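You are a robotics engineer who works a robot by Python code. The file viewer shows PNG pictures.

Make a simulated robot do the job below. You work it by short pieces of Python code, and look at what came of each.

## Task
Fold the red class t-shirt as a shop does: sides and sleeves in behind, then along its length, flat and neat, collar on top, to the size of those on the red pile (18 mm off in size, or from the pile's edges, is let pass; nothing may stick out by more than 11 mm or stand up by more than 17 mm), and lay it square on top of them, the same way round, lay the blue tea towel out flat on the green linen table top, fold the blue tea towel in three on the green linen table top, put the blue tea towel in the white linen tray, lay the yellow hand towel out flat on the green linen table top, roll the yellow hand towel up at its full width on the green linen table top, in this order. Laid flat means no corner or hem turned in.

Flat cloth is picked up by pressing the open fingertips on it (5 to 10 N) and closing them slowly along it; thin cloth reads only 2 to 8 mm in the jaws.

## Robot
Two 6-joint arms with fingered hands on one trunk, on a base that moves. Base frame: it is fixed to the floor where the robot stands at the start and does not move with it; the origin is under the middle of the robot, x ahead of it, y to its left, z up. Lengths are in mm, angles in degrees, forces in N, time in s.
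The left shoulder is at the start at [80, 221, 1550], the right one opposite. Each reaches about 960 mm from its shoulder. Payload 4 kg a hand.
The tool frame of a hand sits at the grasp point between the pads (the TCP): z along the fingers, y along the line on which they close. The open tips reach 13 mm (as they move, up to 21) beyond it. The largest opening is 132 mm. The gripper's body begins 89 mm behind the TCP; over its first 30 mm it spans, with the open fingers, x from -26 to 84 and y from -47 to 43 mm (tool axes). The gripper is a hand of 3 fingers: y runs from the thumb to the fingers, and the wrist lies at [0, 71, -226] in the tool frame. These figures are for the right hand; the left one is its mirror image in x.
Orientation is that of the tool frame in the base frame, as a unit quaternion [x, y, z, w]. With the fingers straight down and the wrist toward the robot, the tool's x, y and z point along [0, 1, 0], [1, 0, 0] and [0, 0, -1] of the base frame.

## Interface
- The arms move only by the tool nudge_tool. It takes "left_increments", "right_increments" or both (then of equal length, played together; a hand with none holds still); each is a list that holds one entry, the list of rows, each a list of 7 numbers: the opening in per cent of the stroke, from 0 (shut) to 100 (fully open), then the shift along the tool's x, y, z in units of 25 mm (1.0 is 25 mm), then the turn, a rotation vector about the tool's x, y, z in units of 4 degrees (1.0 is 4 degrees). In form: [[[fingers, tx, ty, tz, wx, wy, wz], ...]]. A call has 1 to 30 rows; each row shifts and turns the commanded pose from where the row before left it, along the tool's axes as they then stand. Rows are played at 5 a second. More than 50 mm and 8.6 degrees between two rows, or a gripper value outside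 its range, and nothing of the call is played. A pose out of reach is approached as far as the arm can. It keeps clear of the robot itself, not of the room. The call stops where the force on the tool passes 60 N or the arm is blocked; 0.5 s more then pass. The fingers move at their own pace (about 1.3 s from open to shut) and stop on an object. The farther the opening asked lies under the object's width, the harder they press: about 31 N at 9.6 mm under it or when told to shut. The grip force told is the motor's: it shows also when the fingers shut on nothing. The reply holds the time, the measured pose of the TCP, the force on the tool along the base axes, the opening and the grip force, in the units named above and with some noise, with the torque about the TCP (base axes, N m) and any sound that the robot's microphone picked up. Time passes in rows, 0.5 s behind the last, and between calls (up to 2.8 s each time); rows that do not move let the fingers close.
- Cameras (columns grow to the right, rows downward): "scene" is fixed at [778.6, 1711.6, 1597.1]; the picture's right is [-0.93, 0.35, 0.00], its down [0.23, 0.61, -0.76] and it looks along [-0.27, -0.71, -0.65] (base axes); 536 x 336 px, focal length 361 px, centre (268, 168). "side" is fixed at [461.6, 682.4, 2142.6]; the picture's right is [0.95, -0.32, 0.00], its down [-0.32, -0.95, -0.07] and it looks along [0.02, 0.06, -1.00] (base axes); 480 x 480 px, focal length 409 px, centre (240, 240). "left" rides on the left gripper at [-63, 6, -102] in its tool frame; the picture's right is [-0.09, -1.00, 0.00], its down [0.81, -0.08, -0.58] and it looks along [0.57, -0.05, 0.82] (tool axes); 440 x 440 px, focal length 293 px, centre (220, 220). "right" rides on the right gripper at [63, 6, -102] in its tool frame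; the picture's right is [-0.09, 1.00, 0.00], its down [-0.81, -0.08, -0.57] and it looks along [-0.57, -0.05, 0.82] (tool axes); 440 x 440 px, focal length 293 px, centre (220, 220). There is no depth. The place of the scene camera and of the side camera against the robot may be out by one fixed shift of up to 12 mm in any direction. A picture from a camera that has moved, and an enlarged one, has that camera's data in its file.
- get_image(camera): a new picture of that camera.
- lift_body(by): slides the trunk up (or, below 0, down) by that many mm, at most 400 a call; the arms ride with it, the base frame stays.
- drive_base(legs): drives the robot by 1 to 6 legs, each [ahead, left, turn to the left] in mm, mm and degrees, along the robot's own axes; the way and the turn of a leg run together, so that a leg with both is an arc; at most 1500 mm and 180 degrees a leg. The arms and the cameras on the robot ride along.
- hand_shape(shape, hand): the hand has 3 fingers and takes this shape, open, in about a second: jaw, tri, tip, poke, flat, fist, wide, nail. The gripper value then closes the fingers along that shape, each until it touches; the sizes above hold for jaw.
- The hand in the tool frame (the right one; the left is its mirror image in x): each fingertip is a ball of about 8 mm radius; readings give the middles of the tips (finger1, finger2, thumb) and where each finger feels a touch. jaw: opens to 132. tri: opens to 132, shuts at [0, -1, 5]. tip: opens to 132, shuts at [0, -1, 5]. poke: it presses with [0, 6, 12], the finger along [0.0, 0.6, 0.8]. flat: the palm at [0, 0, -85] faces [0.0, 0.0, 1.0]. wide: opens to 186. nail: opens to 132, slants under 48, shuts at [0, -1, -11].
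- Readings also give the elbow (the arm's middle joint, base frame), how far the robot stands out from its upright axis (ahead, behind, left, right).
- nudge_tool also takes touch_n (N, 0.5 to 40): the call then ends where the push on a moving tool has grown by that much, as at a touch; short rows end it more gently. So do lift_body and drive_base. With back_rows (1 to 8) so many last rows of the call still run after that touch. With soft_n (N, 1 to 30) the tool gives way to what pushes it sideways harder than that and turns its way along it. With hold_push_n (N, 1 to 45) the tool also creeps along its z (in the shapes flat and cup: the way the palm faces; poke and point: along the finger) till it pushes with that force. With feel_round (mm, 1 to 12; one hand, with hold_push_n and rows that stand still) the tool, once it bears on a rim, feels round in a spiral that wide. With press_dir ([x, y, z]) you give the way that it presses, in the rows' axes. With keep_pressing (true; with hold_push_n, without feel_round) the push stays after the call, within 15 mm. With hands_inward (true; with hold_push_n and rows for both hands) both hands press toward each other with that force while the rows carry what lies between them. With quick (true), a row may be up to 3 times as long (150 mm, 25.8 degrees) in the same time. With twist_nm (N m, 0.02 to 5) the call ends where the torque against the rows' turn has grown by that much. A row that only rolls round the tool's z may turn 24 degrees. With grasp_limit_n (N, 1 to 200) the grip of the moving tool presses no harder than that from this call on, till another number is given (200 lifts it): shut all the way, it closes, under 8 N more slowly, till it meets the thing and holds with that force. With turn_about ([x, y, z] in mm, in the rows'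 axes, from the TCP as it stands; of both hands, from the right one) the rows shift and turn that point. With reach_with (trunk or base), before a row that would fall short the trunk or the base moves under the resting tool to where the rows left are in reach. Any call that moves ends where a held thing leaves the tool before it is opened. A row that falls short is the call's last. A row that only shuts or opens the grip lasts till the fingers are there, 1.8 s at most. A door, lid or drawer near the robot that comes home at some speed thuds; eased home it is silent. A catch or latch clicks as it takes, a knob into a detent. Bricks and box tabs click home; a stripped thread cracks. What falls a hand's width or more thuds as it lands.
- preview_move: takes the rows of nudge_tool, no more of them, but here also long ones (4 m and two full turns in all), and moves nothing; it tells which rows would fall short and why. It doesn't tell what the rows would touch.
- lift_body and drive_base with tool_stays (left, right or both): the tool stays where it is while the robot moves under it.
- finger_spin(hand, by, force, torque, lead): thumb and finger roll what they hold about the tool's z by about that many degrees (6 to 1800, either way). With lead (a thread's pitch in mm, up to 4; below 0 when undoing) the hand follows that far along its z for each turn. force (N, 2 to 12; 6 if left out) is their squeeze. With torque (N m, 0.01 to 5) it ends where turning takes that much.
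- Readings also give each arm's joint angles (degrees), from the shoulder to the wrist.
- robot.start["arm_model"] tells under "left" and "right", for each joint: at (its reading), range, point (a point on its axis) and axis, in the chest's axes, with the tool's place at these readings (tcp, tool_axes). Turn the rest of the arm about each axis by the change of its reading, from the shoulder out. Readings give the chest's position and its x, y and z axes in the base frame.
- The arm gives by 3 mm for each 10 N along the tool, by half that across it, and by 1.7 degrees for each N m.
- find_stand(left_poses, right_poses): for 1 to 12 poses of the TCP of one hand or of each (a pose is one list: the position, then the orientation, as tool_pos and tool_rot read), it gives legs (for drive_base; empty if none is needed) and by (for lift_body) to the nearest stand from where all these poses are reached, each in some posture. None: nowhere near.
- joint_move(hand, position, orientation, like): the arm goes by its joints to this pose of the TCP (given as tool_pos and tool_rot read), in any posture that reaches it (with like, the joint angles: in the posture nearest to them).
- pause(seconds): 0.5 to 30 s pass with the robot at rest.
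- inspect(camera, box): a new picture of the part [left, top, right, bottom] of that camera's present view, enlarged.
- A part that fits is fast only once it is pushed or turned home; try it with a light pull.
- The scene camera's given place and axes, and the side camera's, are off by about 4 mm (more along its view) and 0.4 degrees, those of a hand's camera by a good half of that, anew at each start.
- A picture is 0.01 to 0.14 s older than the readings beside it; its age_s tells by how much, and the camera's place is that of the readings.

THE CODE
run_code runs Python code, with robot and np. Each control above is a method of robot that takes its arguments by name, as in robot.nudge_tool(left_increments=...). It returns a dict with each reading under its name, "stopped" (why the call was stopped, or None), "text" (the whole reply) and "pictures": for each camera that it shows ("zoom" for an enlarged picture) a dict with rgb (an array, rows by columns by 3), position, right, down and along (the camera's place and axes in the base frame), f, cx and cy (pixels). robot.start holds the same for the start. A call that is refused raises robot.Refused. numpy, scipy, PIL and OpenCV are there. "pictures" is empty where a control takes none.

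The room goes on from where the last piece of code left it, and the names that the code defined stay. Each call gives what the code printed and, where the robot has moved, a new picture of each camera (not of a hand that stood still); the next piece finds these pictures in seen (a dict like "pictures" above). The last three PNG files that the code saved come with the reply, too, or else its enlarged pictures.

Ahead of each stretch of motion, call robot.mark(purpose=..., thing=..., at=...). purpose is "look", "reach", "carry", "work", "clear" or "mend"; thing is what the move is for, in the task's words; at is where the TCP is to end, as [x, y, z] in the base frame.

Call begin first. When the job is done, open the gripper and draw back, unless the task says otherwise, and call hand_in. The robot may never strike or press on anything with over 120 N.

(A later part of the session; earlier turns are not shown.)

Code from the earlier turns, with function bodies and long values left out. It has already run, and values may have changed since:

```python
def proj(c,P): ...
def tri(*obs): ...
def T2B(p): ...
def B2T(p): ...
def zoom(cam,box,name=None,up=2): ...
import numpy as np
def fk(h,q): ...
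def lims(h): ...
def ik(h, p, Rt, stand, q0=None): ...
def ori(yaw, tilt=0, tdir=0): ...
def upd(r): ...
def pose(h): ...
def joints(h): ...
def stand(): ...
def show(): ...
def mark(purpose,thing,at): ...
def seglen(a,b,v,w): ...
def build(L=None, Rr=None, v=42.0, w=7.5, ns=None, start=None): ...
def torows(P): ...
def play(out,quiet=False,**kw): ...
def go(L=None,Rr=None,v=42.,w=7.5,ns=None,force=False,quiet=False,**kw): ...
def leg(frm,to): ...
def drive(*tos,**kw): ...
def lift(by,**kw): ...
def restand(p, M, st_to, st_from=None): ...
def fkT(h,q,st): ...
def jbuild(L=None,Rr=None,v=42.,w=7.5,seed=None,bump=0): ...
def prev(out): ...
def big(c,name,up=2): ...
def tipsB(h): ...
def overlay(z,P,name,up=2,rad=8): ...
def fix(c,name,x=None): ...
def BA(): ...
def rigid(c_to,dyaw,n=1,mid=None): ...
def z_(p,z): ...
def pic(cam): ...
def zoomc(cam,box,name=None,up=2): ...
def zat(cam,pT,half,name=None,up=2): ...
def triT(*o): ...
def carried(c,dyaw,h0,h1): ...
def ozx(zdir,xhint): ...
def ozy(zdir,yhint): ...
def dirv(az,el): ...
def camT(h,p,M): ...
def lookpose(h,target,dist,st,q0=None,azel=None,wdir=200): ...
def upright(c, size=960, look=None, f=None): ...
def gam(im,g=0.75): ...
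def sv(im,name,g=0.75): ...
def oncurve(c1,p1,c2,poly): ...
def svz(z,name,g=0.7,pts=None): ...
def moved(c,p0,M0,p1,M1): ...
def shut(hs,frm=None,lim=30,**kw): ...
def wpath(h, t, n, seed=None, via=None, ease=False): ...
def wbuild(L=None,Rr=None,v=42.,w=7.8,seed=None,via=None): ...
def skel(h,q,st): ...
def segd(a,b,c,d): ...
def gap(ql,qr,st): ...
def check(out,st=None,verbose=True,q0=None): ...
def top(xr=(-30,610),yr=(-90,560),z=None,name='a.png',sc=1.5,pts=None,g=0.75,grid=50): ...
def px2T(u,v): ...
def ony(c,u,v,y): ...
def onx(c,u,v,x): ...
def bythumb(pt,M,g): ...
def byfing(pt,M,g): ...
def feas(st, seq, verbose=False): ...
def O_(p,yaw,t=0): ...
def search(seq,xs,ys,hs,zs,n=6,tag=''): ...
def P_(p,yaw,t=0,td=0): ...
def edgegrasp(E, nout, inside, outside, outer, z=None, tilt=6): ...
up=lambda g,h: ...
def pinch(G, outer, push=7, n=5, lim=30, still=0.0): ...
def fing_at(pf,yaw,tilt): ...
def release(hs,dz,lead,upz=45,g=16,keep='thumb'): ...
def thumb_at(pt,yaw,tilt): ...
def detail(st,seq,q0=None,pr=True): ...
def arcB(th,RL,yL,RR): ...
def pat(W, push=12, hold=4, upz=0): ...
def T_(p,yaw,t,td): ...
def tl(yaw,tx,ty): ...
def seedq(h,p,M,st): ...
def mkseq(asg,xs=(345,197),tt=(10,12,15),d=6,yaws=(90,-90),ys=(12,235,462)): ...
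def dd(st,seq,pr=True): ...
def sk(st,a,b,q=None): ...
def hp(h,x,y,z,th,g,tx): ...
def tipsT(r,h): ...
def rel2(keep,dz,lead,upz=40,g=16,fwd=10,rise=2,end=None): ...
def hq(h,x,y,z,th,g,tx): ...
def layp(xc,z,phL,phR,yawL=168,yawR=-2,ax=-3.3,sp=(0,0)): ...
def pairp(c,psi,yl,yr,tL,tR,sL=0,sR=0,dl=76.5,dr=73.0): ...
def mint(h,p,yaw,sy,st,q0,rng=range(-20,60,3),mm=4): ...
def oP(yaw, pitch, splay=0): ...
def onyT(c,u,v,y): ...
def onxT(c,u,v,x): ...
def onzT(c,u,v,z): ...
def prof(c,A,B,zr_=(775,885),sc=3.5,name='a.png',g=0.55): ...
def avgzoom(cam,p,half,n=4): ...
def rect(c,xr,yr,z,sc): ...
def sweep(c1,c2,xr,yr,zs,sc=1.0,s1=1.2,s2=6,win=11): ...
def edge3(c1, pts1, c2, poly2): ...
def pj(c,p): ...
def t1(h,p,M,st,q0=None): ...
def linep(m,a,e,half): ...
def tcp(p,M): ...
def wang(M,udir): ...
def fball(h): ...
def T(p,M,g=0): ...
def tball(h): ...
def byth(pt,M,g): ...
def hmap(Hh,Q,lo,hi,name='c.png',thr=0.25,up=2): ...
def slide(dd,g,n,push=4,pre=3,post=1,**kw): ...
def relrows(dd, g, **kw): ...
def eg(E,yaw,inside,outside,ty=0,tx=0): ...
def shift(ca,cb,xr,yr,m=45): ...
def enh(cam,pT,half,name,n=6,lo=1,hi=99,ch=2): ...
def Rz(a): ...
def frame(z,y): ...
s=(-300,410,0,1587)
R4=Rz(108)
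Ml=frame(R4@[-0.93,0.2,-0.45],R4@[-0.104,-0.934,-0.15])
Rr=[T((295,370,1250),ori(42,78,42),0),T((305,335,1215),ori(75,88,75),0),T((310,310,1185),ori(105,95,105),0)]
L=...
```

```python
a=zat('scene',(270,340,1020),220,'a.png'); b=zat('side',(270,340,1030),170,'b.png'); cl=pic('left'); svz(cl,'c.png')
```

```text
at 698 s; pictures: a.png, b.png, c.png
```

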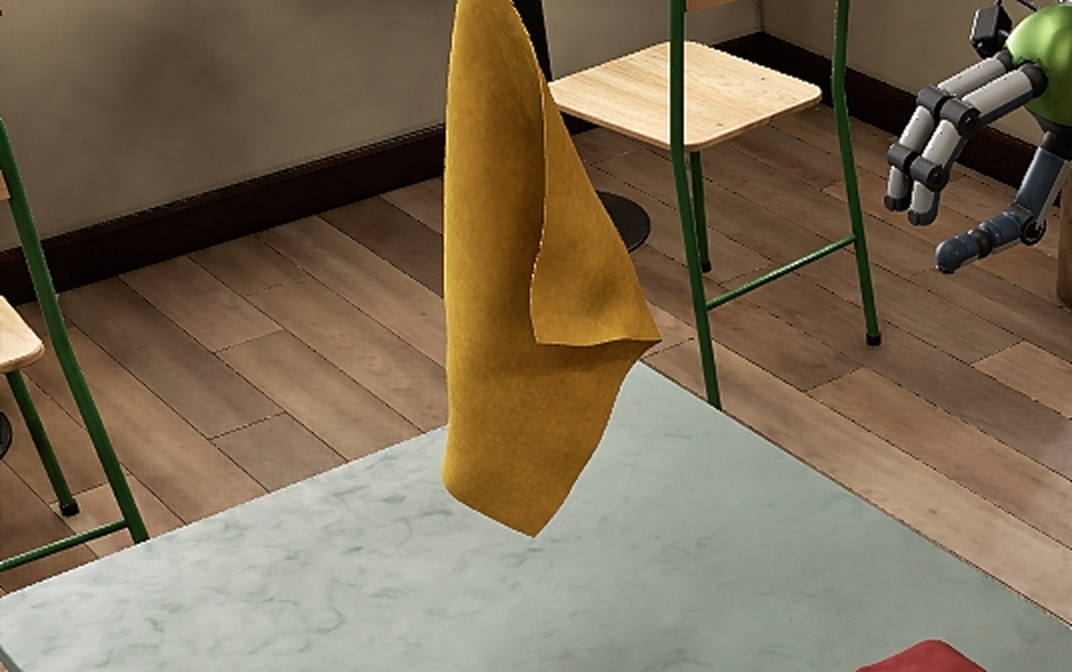

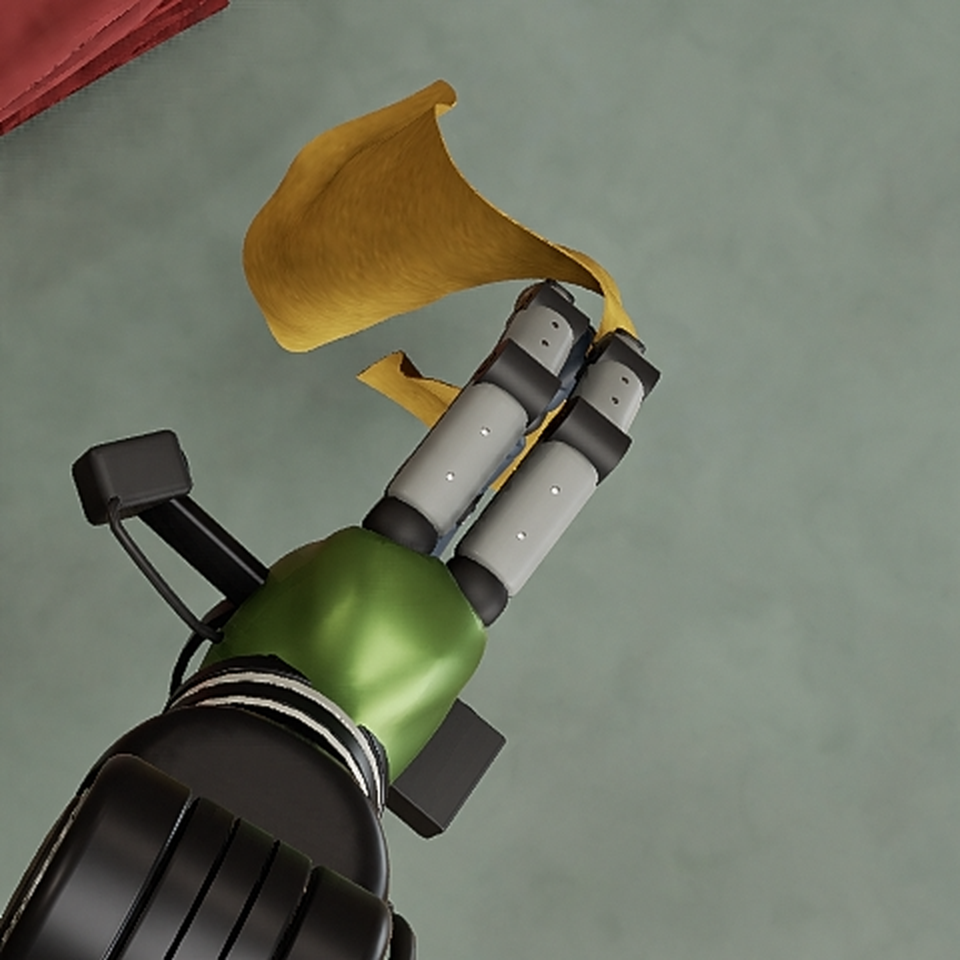

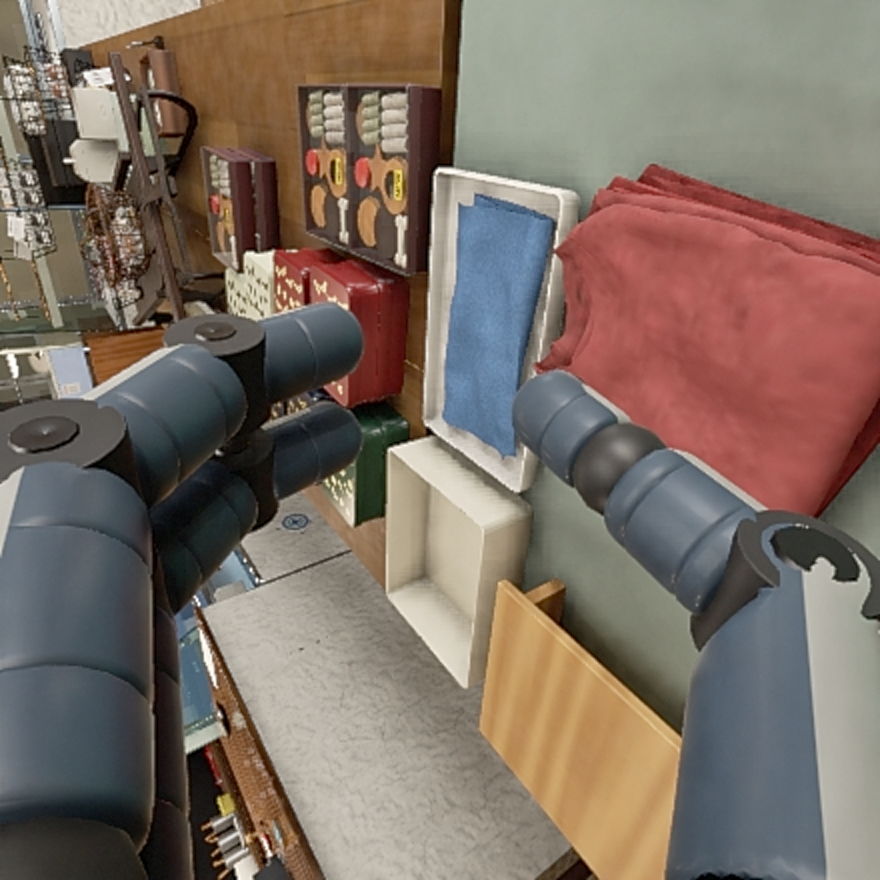

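```python
Rr=[T((295,365,1250),ori(42,78,42),0),T((305,335,1215),ori(75,88,75),0),T((310,310,1185),ori(105,95,105),0)]
R4=Rz(132); Mw=frame(R4@[-0.93,0.2,-0.5],R4@[-0.104,-0.934,-0.1]); print(Mw.round(2))
L=[(np.array([145,545,1100.]),frame([0.78,-0.28,-0.55],[0.55,0.25,0.75]),30),(np.array([165,505,1065.]),frame([0.65,-0.55,-0.52],[0.75,0.45,0.4]),36),(np.array([180,455,1035.]),Mw,40)]
r=go(L,Rr,v=22,w=5)
```

```text
[[-0.35  0.83  0.44]
 [ 0.33  0.55 -0.77]
 [-0.88 -0.12 -0.47]]
t 706.1 stand [-2.9870e+02  4.0230e+02 -4.0000e-01  1.5873e+03] stopped None
  left [ 180.   456.3 1033.7] y [ 0.82  0.55 -0.12] z [ 0.44 -0.77 -0.47] w 51.5 g 0.1 F [ 0.2  1.  -0.4] q [   7.   -2.   85.   71. -105.   12.]
  right [ 312.1  303.6 1184.2] y [ 0.03 -0.08  1.  ] z [-0.26  0.96  0.09] w 1.3 g 24.2 F [ 0.8 -0.3 -0.2] q [   9.   39.   43.   50. -106. -111.]
at 706 s; pictures: scene, right, left, side
```

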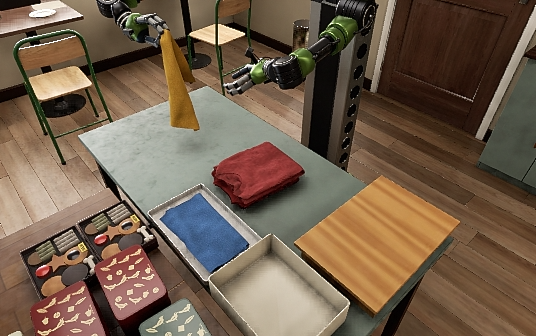

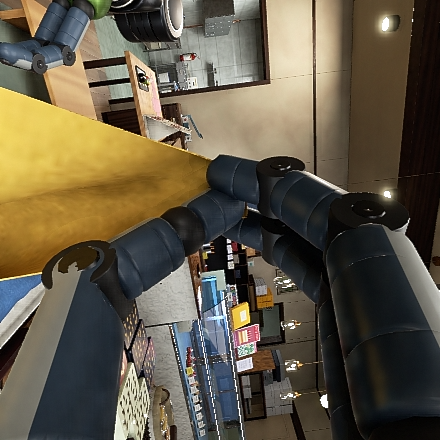

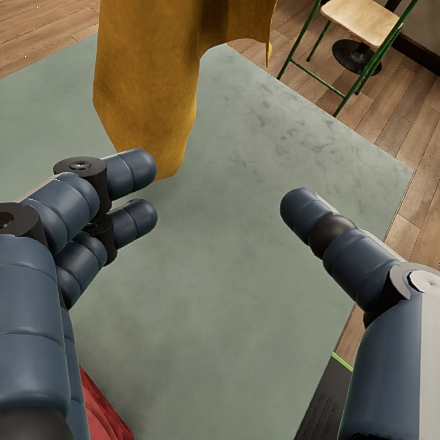

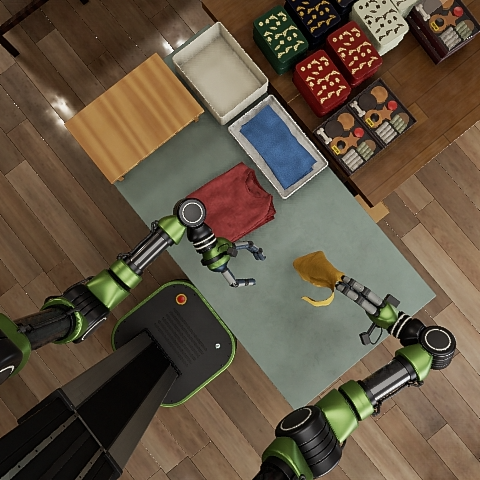

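```python
show()
a=zat('scene',(270,320,1020),200,'a.png'); b=zat('side',(270,310,1030),130,'b.png'); cl=pic('left'); svz(cl,'c.png')
```

```text
t 706.1 stand [-2.9870e+02  4.0230e+02 -4.0000e-01  1.5873e+03] stopped None
  left [ 180.   456.3 1033.7] y [ 0.82  0.55 -0.12] z [ 0.44 -0.77 -0.47] w 51.5 g 0.1 F [ 0.2  1.  -0.4] q [   7.   -2.   85.   71. -105.   12.]
  right [ 312.1  303.6 1184.2] y [ 0.03 -0.08  1.  ] z [-0.26  0.96  0.09] w 1.3 g 24.2 F [ 0.8 -0.3 -0.2] q [   9.   39.   43.   50. -106. -111.]
at 710 s; pictures: a.png, b.png, c.png
```

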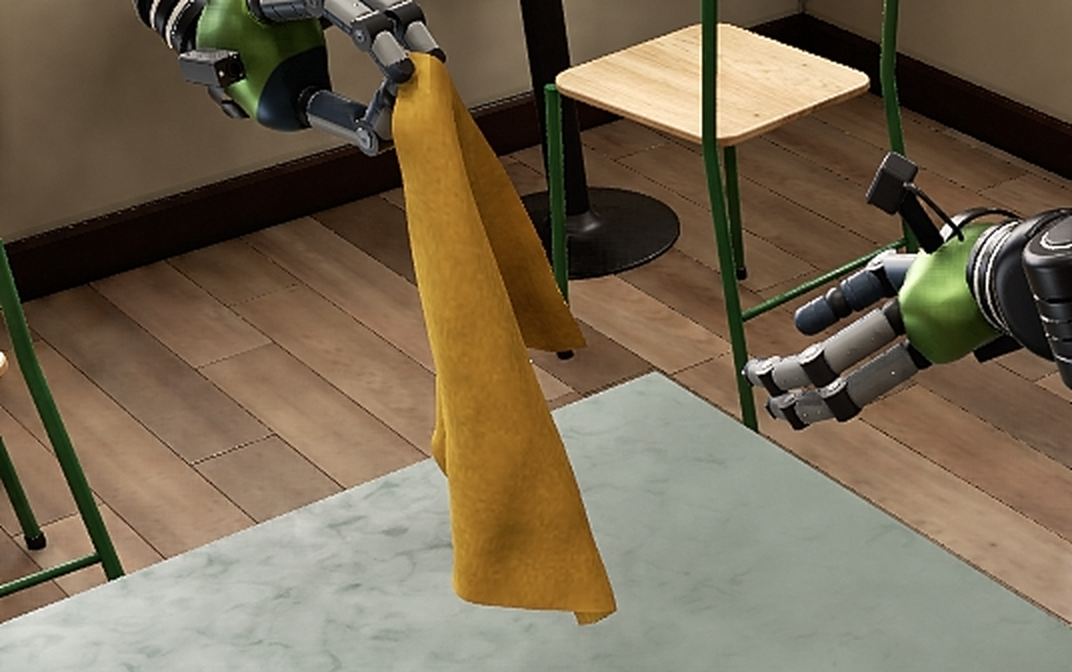

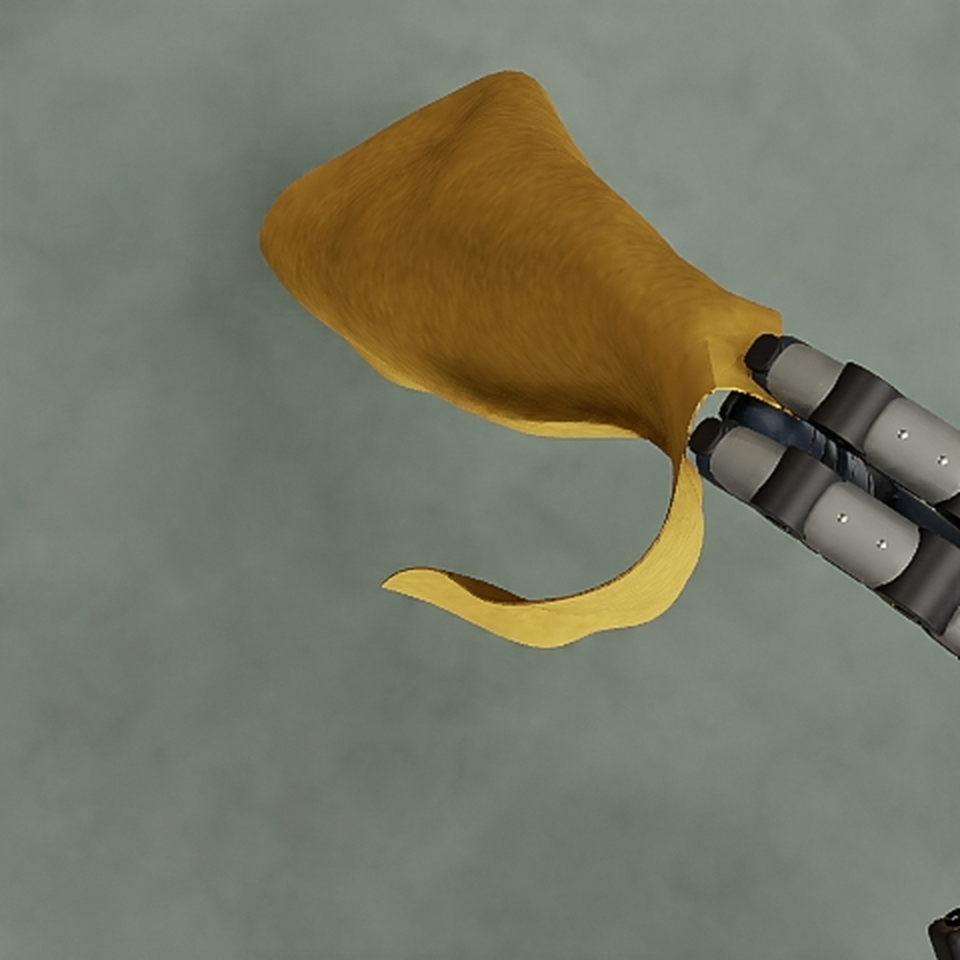

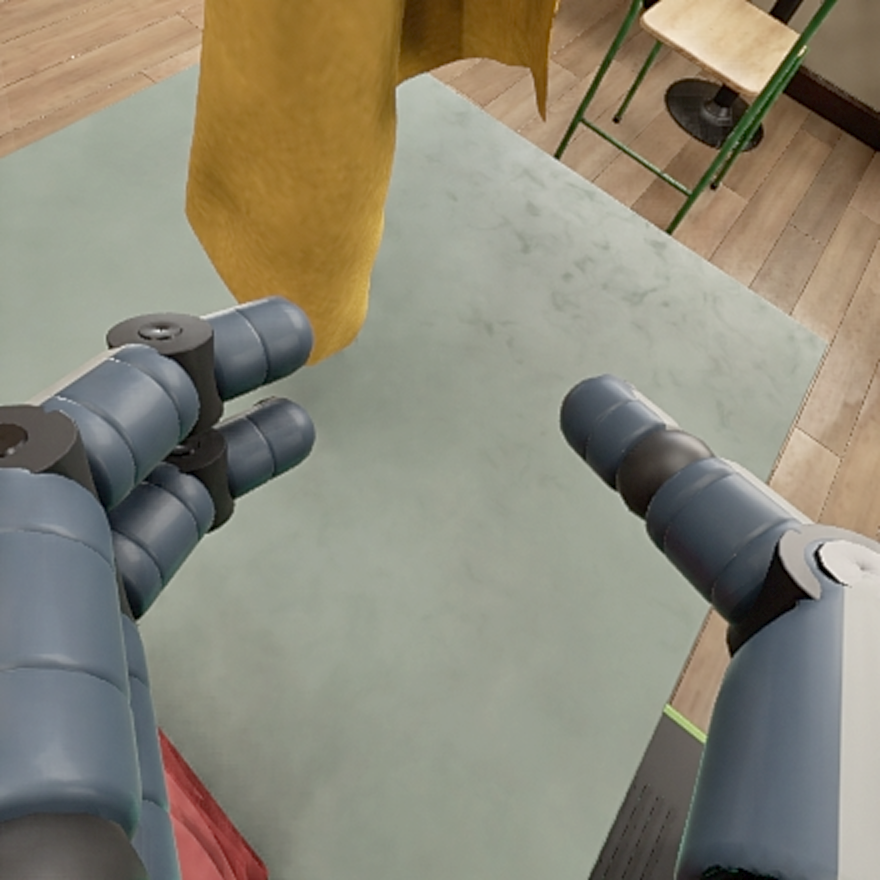

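```python
print('C4',triT((a,586,348),(b,382,586),(cl,545,121)),triT((a,586,348),(b,382,586)),triT((b,382,586),(cl,545,121)))
print('short',edge3(b,[(398,573),(420,567),(450,572),(490,584),(530,601),(580,594)],a,[(586,348),(578,322),(562,290),(545,250),(520,195),(490,140),(455,88)]))
print('long',edge3(b,[(420,600),(460,616),(500,635),(545,648)],cl,[(545,121),(537,90),(530,67),(500,60),(470,58),(440,68),(400,83)]))
print('long via scene',edge3(b,[(420,600),(460,616),(500,635)],a,[(586,348),(555,351),(527,347)]))
print('short via left',edge3(b,[(398,573),(420,567),(450,572)],cl,[(545,121),(548,80),(549,45),(555,10)]))
```

```text
C4 (array([232.2, 303. , 997.3]), [3.6, 1.9, 2.7]) (array([230.5, 301.8, 994.3]), [2.1, 2.1]) (array([233.2, 301.6, 998.6]), [1.3, 1.3])
short [(array([ 235.9,  305.1, 1022.8]), [0.0, 0.0]), (array([ 240.4,  304.9, 1037.1]), [0.0, 0.0]), (array([ 244.2,  302.1, 1056.3]), [0.0, 0.0]), (array([ 248.3,  297.1, 1079. ]), [0.0, 0.0]), (array([ 251.8,  290.9, 1098.7]), [0.1, 0.1]), (array([ 260.1,  289.1, 1123.2]), [0.0, 0.0])]
long [(array([238.4, 290.5, 991.4]), [0.0, 0.0]), (array([244.6, 279.3, 986.8]), [0.0, 0.0]), (array([250.4, 267.1, 981.1]), [0.0, 0.0]), (array([258.3, 255.8, 978.5]), [0.0, 0.0])]
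long via scene [(array([238.3, 290.5, 990.9]), [0.1, 0.1]), (array([244.3, 279.7, 989.3]), [0.1, 0.1]), (array([249.8, 268.4, 988.5]), [0.0, 0.0])]
short via left [(array([ 237.1,  302.6, 1007.4]), [0.0, 0.0]), (array([ 241.9,  302. , 1019.1]), [0.0, 0.0]), (array([ 246.7,  297.2, 1027. ]), [0.0, 0.0])]
at 710 s; pictures: none, as the robot has not moved
```

```python
C4=np.array([232.5,302,997.]); dl=np.array([0.45,-0.85,-0.27]); ds=np.array([0.22,0.03,0.97])
Mg=frame(dl,[0.83,0.51,-0.2]); PG=C4+25*dl+22*ds; print(PG,Mg.round(2))
mark('reach','yellow hand towel',PG)
r=go([T(PG-Mg[:,2]*100,Mg,32),T(PG-Mg[:,2]*52,Mg,28)],None,v=[26,18])
cl=pic('left'); svz(cl,'c.png',pts=[PG,C4]); b=zat('side',(250,310,1010),110,'b.png'); print(pj(b,PG))
```

```text
[ 248.59  281.41 1011.59] [[-0.31  0.84  0.45]
 [ 0.13  0.51 -0.85]
 [-0.94 -0.2  -0.27]]
t 712.3 stand [-2.9880e+02  4.0240e+02 -4.0000e-01  1.5873e+03] stopped None
  left [ 223.2  326.3 1026.9] y [ 0.84  0.51 -0.2 ] z [ 0.45 -0.85 -0.27] w 37.9 g 0.0 F [-0.6  0.5 -0.2] q [-10.   8.  63.  85. -90.   0.]
  right [ 312.1  303.9 1185.5] y [ 0.03 -0.08  1.  ] z [-0.26  0.96  0.09] w 1.3 g 24.0 F [ 0.2 -0.4  0.2] q [   9.   39.   44.   50. -106. -111.]
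[566.49534737 586.24564764]
at 712 s; pictures: scene, left, side, c.png, b.png
```

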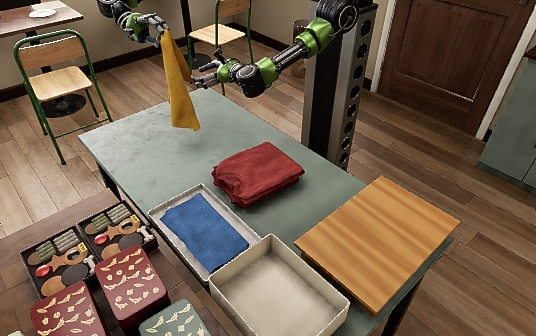

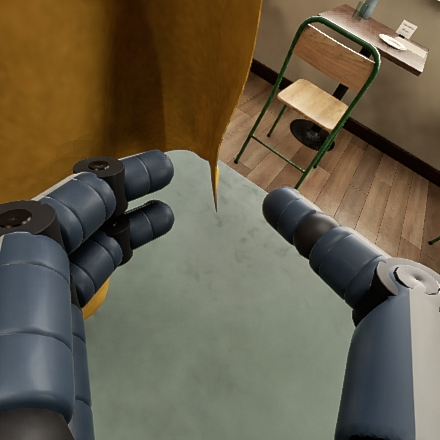

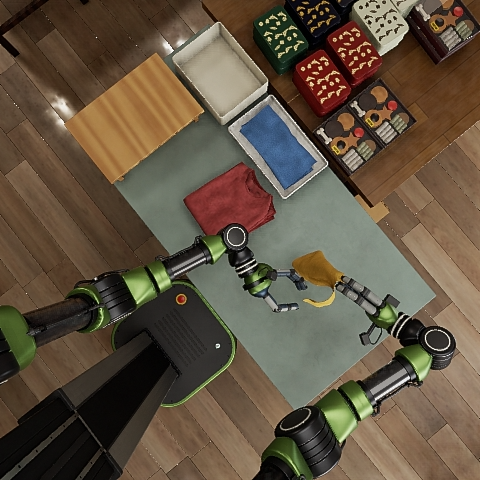

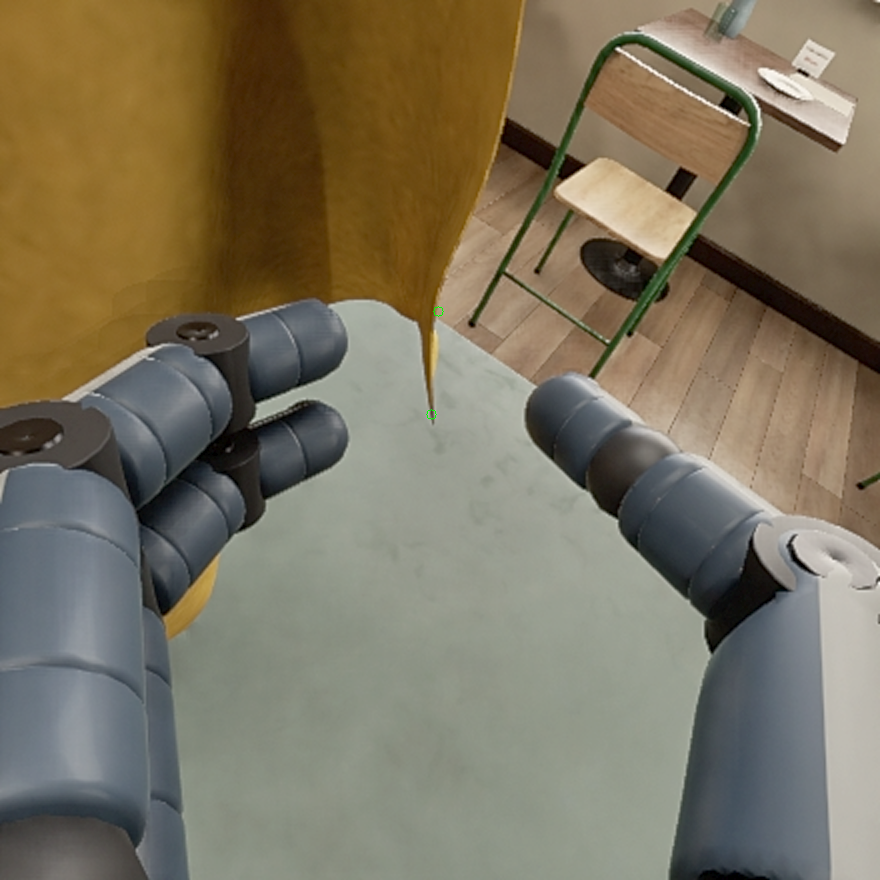

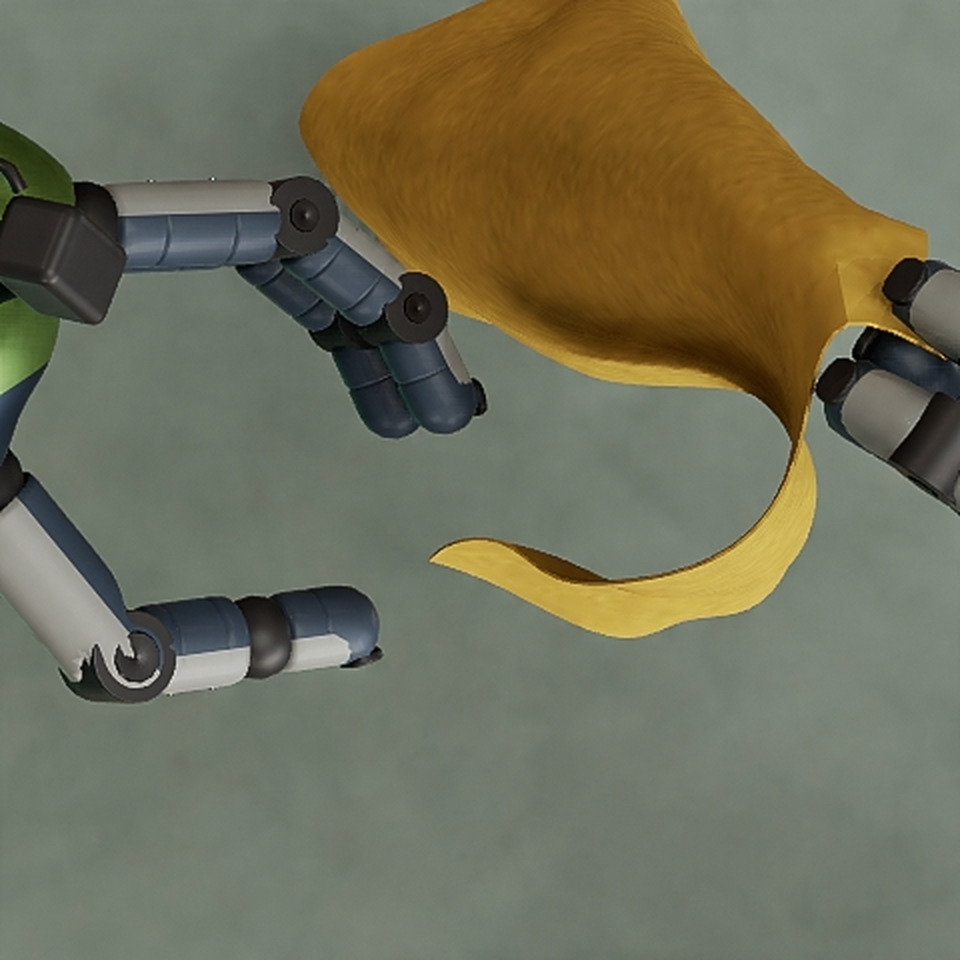

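```python
r=go([T(PG-Mg[:,2]*20,Mg,22),T(PG,Mg,18),T(PG,Mg,0),T(PG,Mg,0)],None,ns=[3,2,3,2],grasp_limit_n=20)
cl=pic('left'); svz(cl,'c.png'); a=zat('scene',(270,310,1020),200,'a.png'); b=zat('side',(260,300,1020),110,'b.png')
```

```text
t 716.2 stand [-2.9880e+02  4.0240e+02 -4.0000e-01  1.5873e+03] stopped None
  left [ 246.5  287.3 1012.3] y [ 0.84  0.51 -0.2 ] z [ 0.45 -0.85 -0.27] w 0.0 g 20.1 F [-0.1  0.4 -0.4] q [-14.  16.  50.  88. -85.  -5.]
  right [ 312.2  303.7 1185.4] y [ 0.03 -0.08  1.  ] z [-0.26  0.96  0.09] w 1.3 g 24.3 F [ 0.4  0.4 -0.5] q [   9.   39.   44.   50. -106. -111.]
at 717 s; pictures: scene, left, side, c.png, a.png, b.png
```

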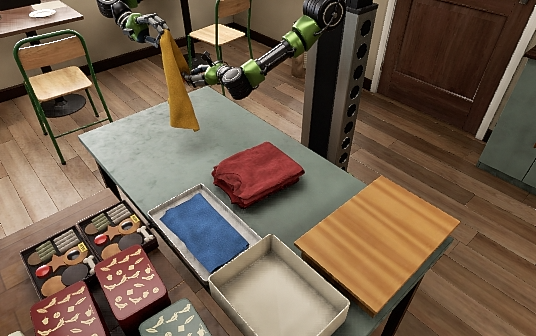

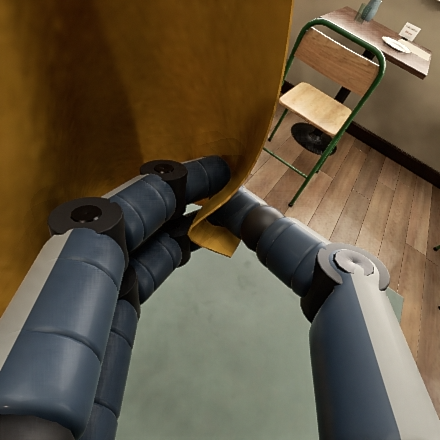

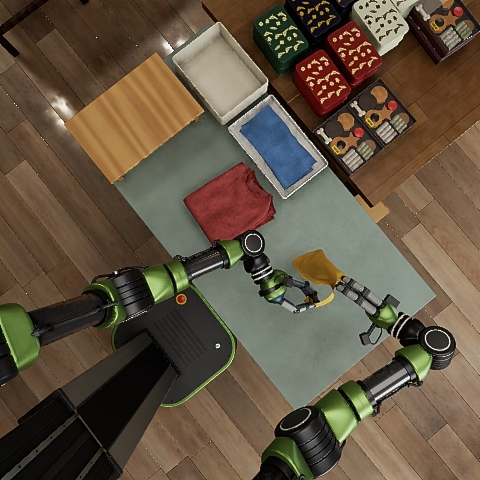

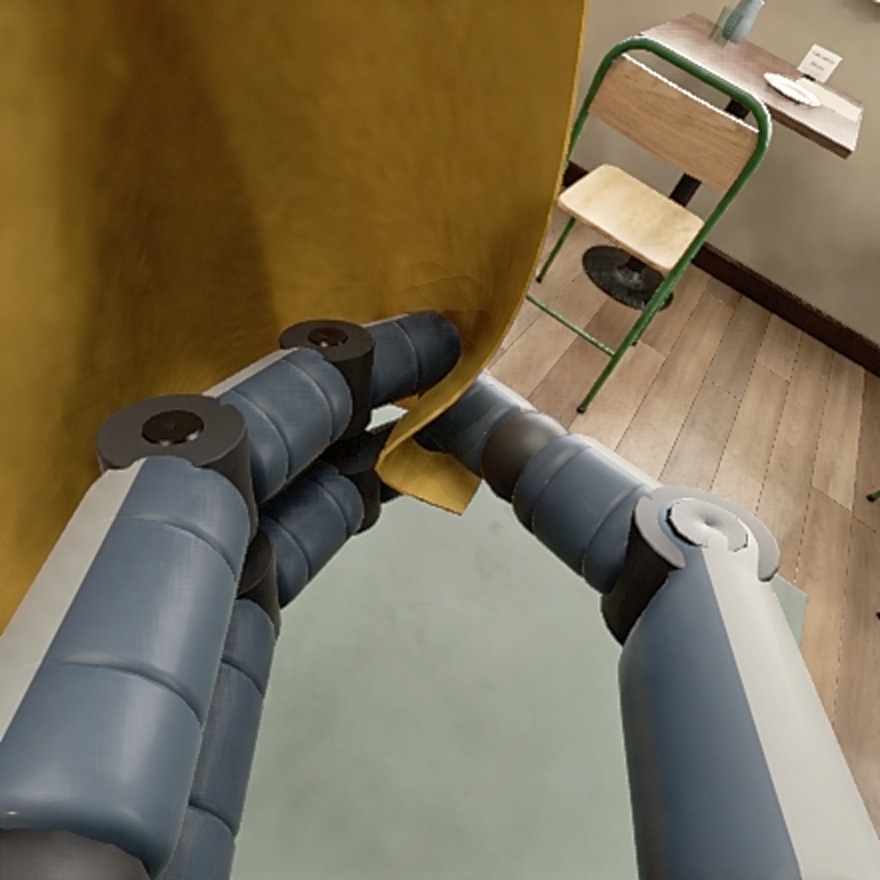

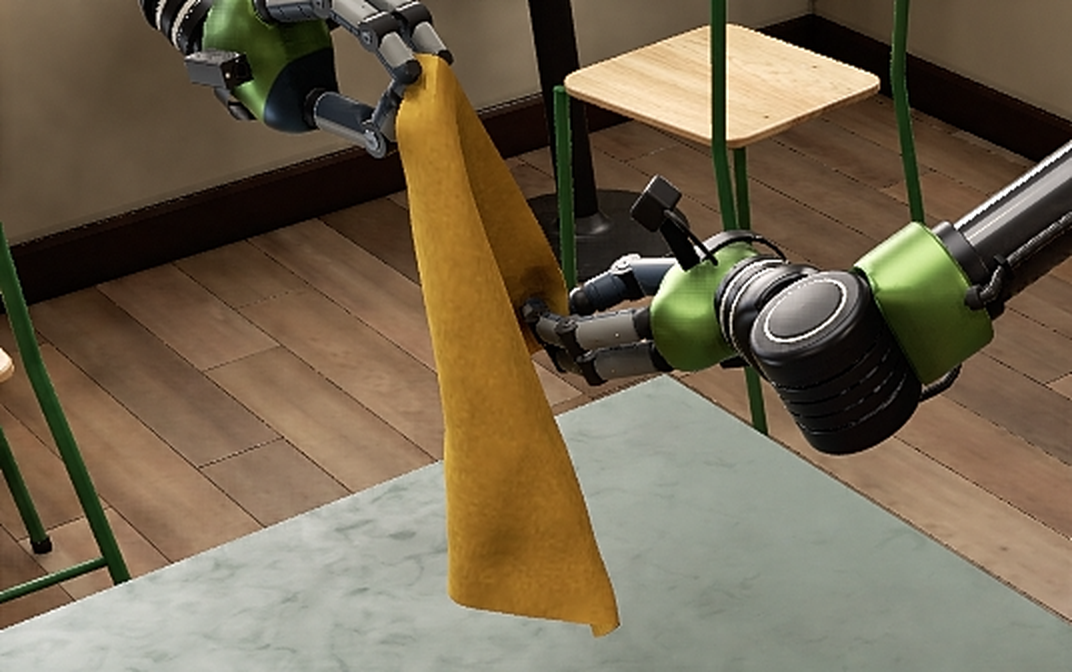

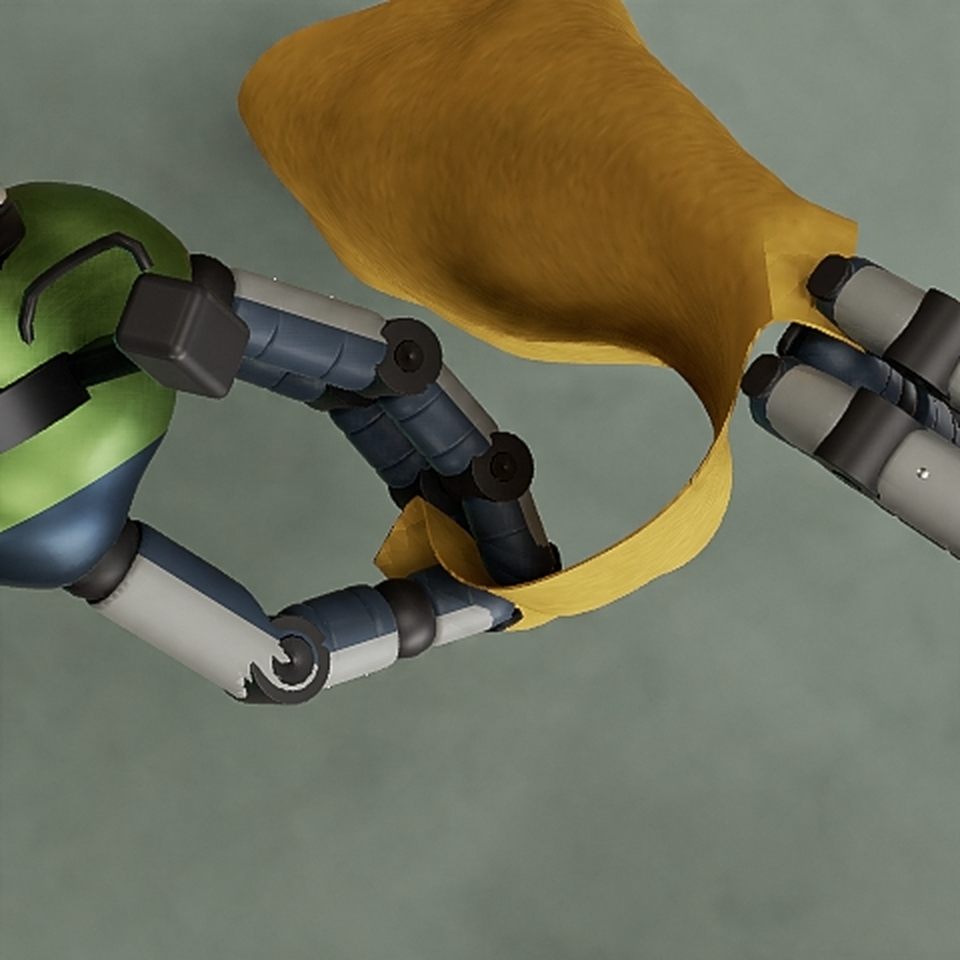

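```python
from scipy.spatial.transform import Rotation as Rot, Slerp
def slerp(A,B,t): return Slerp([0,1],Rot.from_matrix([A,B]))([t]).as_matrix()[0]
def Mrot(tx,ang):
    M=tl(0,tx,0); a=np.radians(ang); return frame(M[:,2]*np.cos(a)+M[:,0]*np.sin(a),M[:,1])
Ml0=pose('left')[1]; Mr0=pose('right')[1]; Ml1=Mrot(72,-10); Mr1=Mrot(72,42)
PLs=[(240,335,1025),(245,400,1060),(268,455,1112),(292,482,1162)]; PRs=[(310,300,1185),(302,295,1180),(296,292,1171),(292,292,1163)]
L=[T(p,slerp(Ml0,Ml1,t),0) for p,t in zip(PLs,(0.15,0.42,0.72,1))]; R_=[T(p,slerp(Mr0,Mr1,t),0) for p,t in zip(PRs,(0.25,0.5,0.75,1))]
mark('work','yellow hand towel',(292,387,1162))
r=go(L,R_,v=16,w=5)
```

```text
t 722.5 stand [-2.9880e+02  4.0240e+02 -4.0000e-01  1.5877e+03] stopped None
  left [ 287.1  484.3 1163.7] y [0.32 0.   0.95] z [ 0.93 -0.18 -0.31] w 0.0 g 20.2 F [ 0.1  0.1 -0.1] q [-17.  -6. 118.  -1. -79.   9.]
  right [ 287.   290.5 1165.3] y [ 0.3  -0.01  0.95] z [ 0.71  0.67 -0.22] w 1.2 g 23.9 F [-0.3 -0.2 -0.5] q [  7.  -1. 109.  34. -88. -39.]
at 723 s; pictures: scene, right, left, side
```

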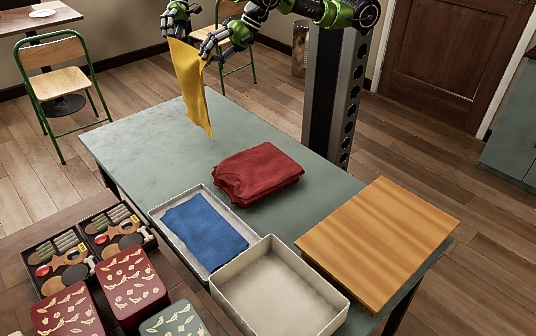

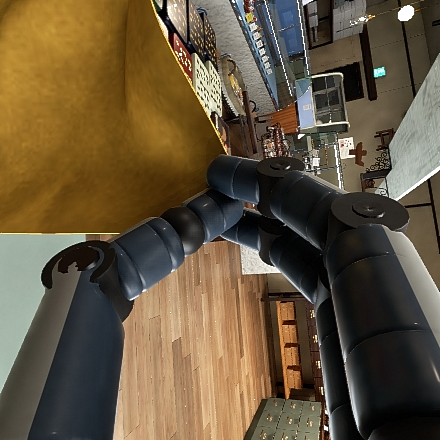

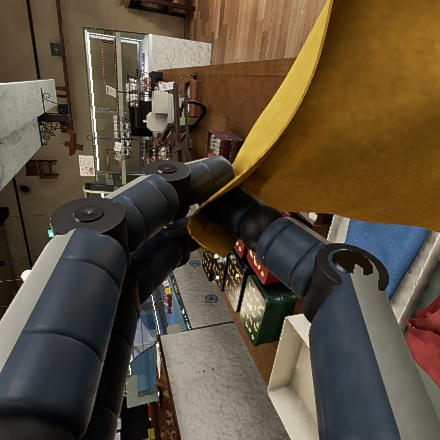

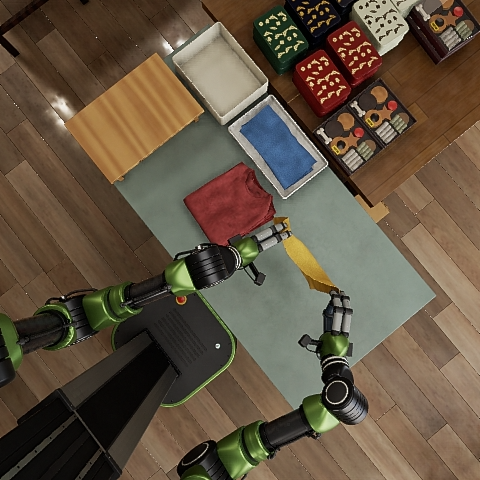

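```python
a=zat('scene',(300,390,1000),215,'a.png'); b=zat('side',(300,390,1100),150,'b.png')
```

```text
at 724 s; pictures: a.png, b.png
```

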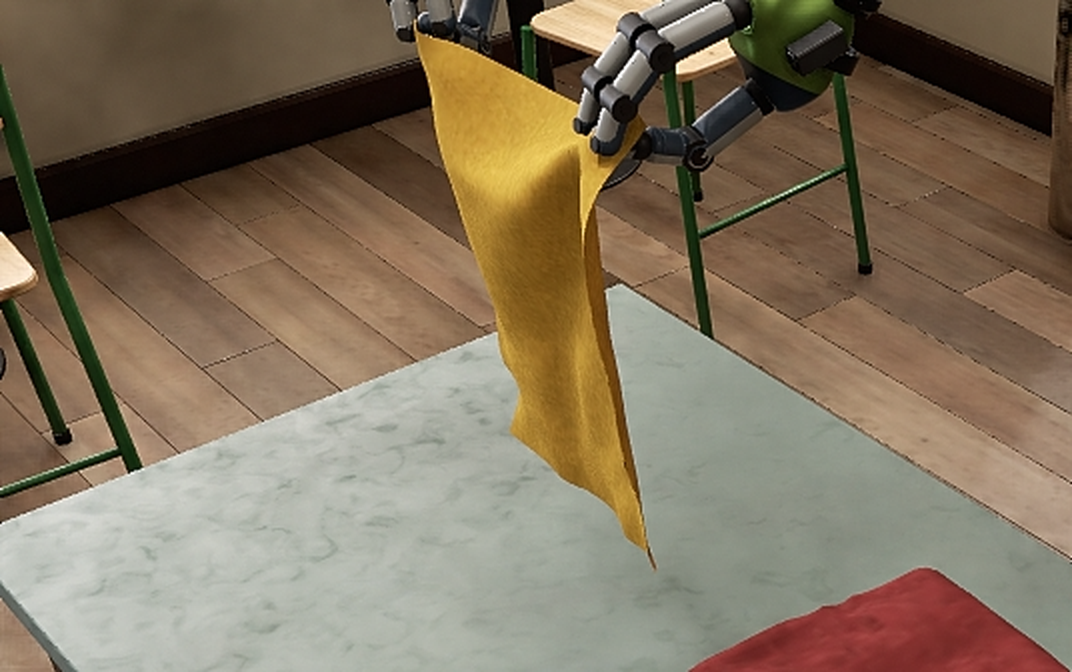

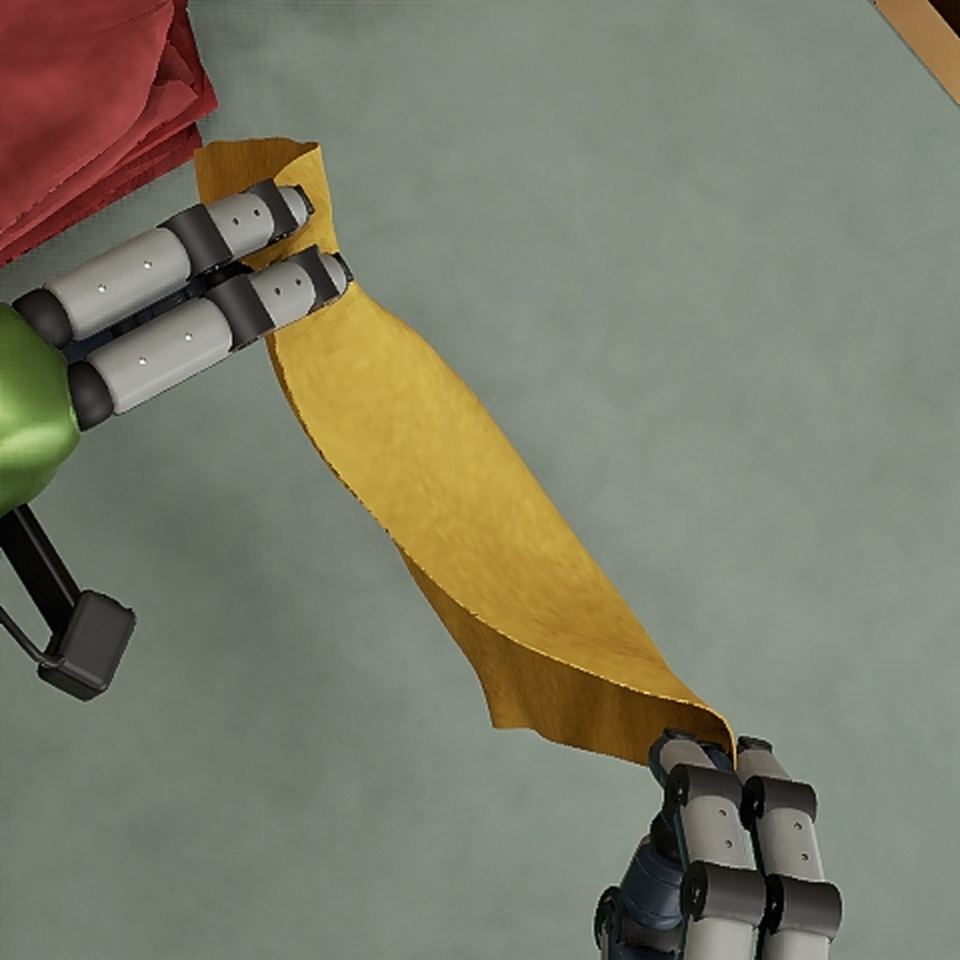

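```python
BL=triT((a,655,570),(b,196,152)); BR=triT((a,511,433),(b,495,727)); print('BL',BL,'BR',BR)
hem=edge3(b,[(272,345),(305,420),(350,492),(400,550),(480,617),(560,660),(640,690),(700,707),(733,735)],a,[(415,30),(450,42),(500,62),(545,87),(580,103),(640,120)])
print([h[0] for h in hem])
q0={h:np.array(joints(h),float) for h in('left','right')}
for cz in (1587,1540):
  s=(-298.8,402.4,-0.4,cz); o=[]
  for x,z,tx in [(540,1150,72),(470,1060,68),(330,930,60),(200,840,52),(100,805,48),(25,795,45)]:
    k=sk(s,T((x,488,z),Mrot(tx,-10))[:2],T((x,290,z),Mrot(tx,42))[:2],q0)
    o.append((max(k[0][0][1],k[0][1][1]),min(k[0][0][2],k[0][1][2]),k[1][0]))
  print(cz,o)
```

```text
BL (array([322.6, 535.9, 907.5]), [0.0, 0.0]) BR (array([279.7, 294.7, 874.2]), [2.6, 2.6])
[array([ 268.5,  466.6, 1163.7]), array([ 262.8,  443.1, 1157. ]), array([ 260.1,  418. , 1151.5]), array([ 261. ,  395.2, 1150.4]), array([ 266.4,  365.5, 1153.9]), array([ 276.1,  341.8, 1161. ]), array([ 288.1,  321.3, 1167.2]), array([ 297.7,  307.4, 1171.5]), array([ 299.4,  295.6, 1170.9])]
1587 [(0, 41, 134), (0, 46, 134), (0, 49, 134), (0, 51, 134), (0, 51, 134), (0, 44, 134)]
1540 [(0, 39, 134), (0, 40, 134), (0, 41, 134), (0, 43, 134), (0, 43, 134), (0, 39, 134)]
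at 724 s; pictures: none, as the robot has not moved
```

```python
mark('carry','yellow hand towel',(90,392,815))
Mlf=ori(-8,42,-8); Mrf=ori(40,42,40)
Ml0=pose('left')[1]; Mr0=pose('right')[1]
W=[(375,1140,0,0.0),(440,1105,0,0.05),(432,1070,0,0.1),(385,1015,0.1,0.25),(305,938,0.3,0.5),(215,868,0.6,0.75),(140,832,0.9,0.92),(80,818,1,1)]
L=[];R_=[]
for x,z,k,t in W:
    a_=k*np.pi/2*0.9
    L.append(T((x+22*np.sin(a_),493,z-20*np.cos(a_)),slerp(Ml0,Mlf,t),0)); R_.append(T((x,291,z),slerp(Mr0,Mrf,t),0))
r=go(L,R_,v=[20,16,14,20,22,22,20,16],w=5)
a=zat('scene',(230,400,800),170,'a.png'); b=zat('side',(230,400,790),210,'b.png')
```

```text
t 733.7 stand [-2.9880e+02  4.0240e+02 -4.0000e-01  1.5872e+03] stopped None
  left [100.3 493.3 816.7] y [ 0.73 -0.11  0.67] z [ 0.67 -0.09 -0.74] w 0.0 g 19.4 F [ 0.  -1.1 -0.2] q [-28. -12.  77.  -1. -62.  20.]
  right [ 76.9 286.9 821.7] y [0.57 0.48 0.67] z [ 0.51  0.43 -0.75] w 1.2 g 24.1 F [-0.3  0.6  1. ] q [-11. -16.  81.   1. -64. -30.]
at 734 s; pictures: scene, right, left, side, a.png, b.png
```

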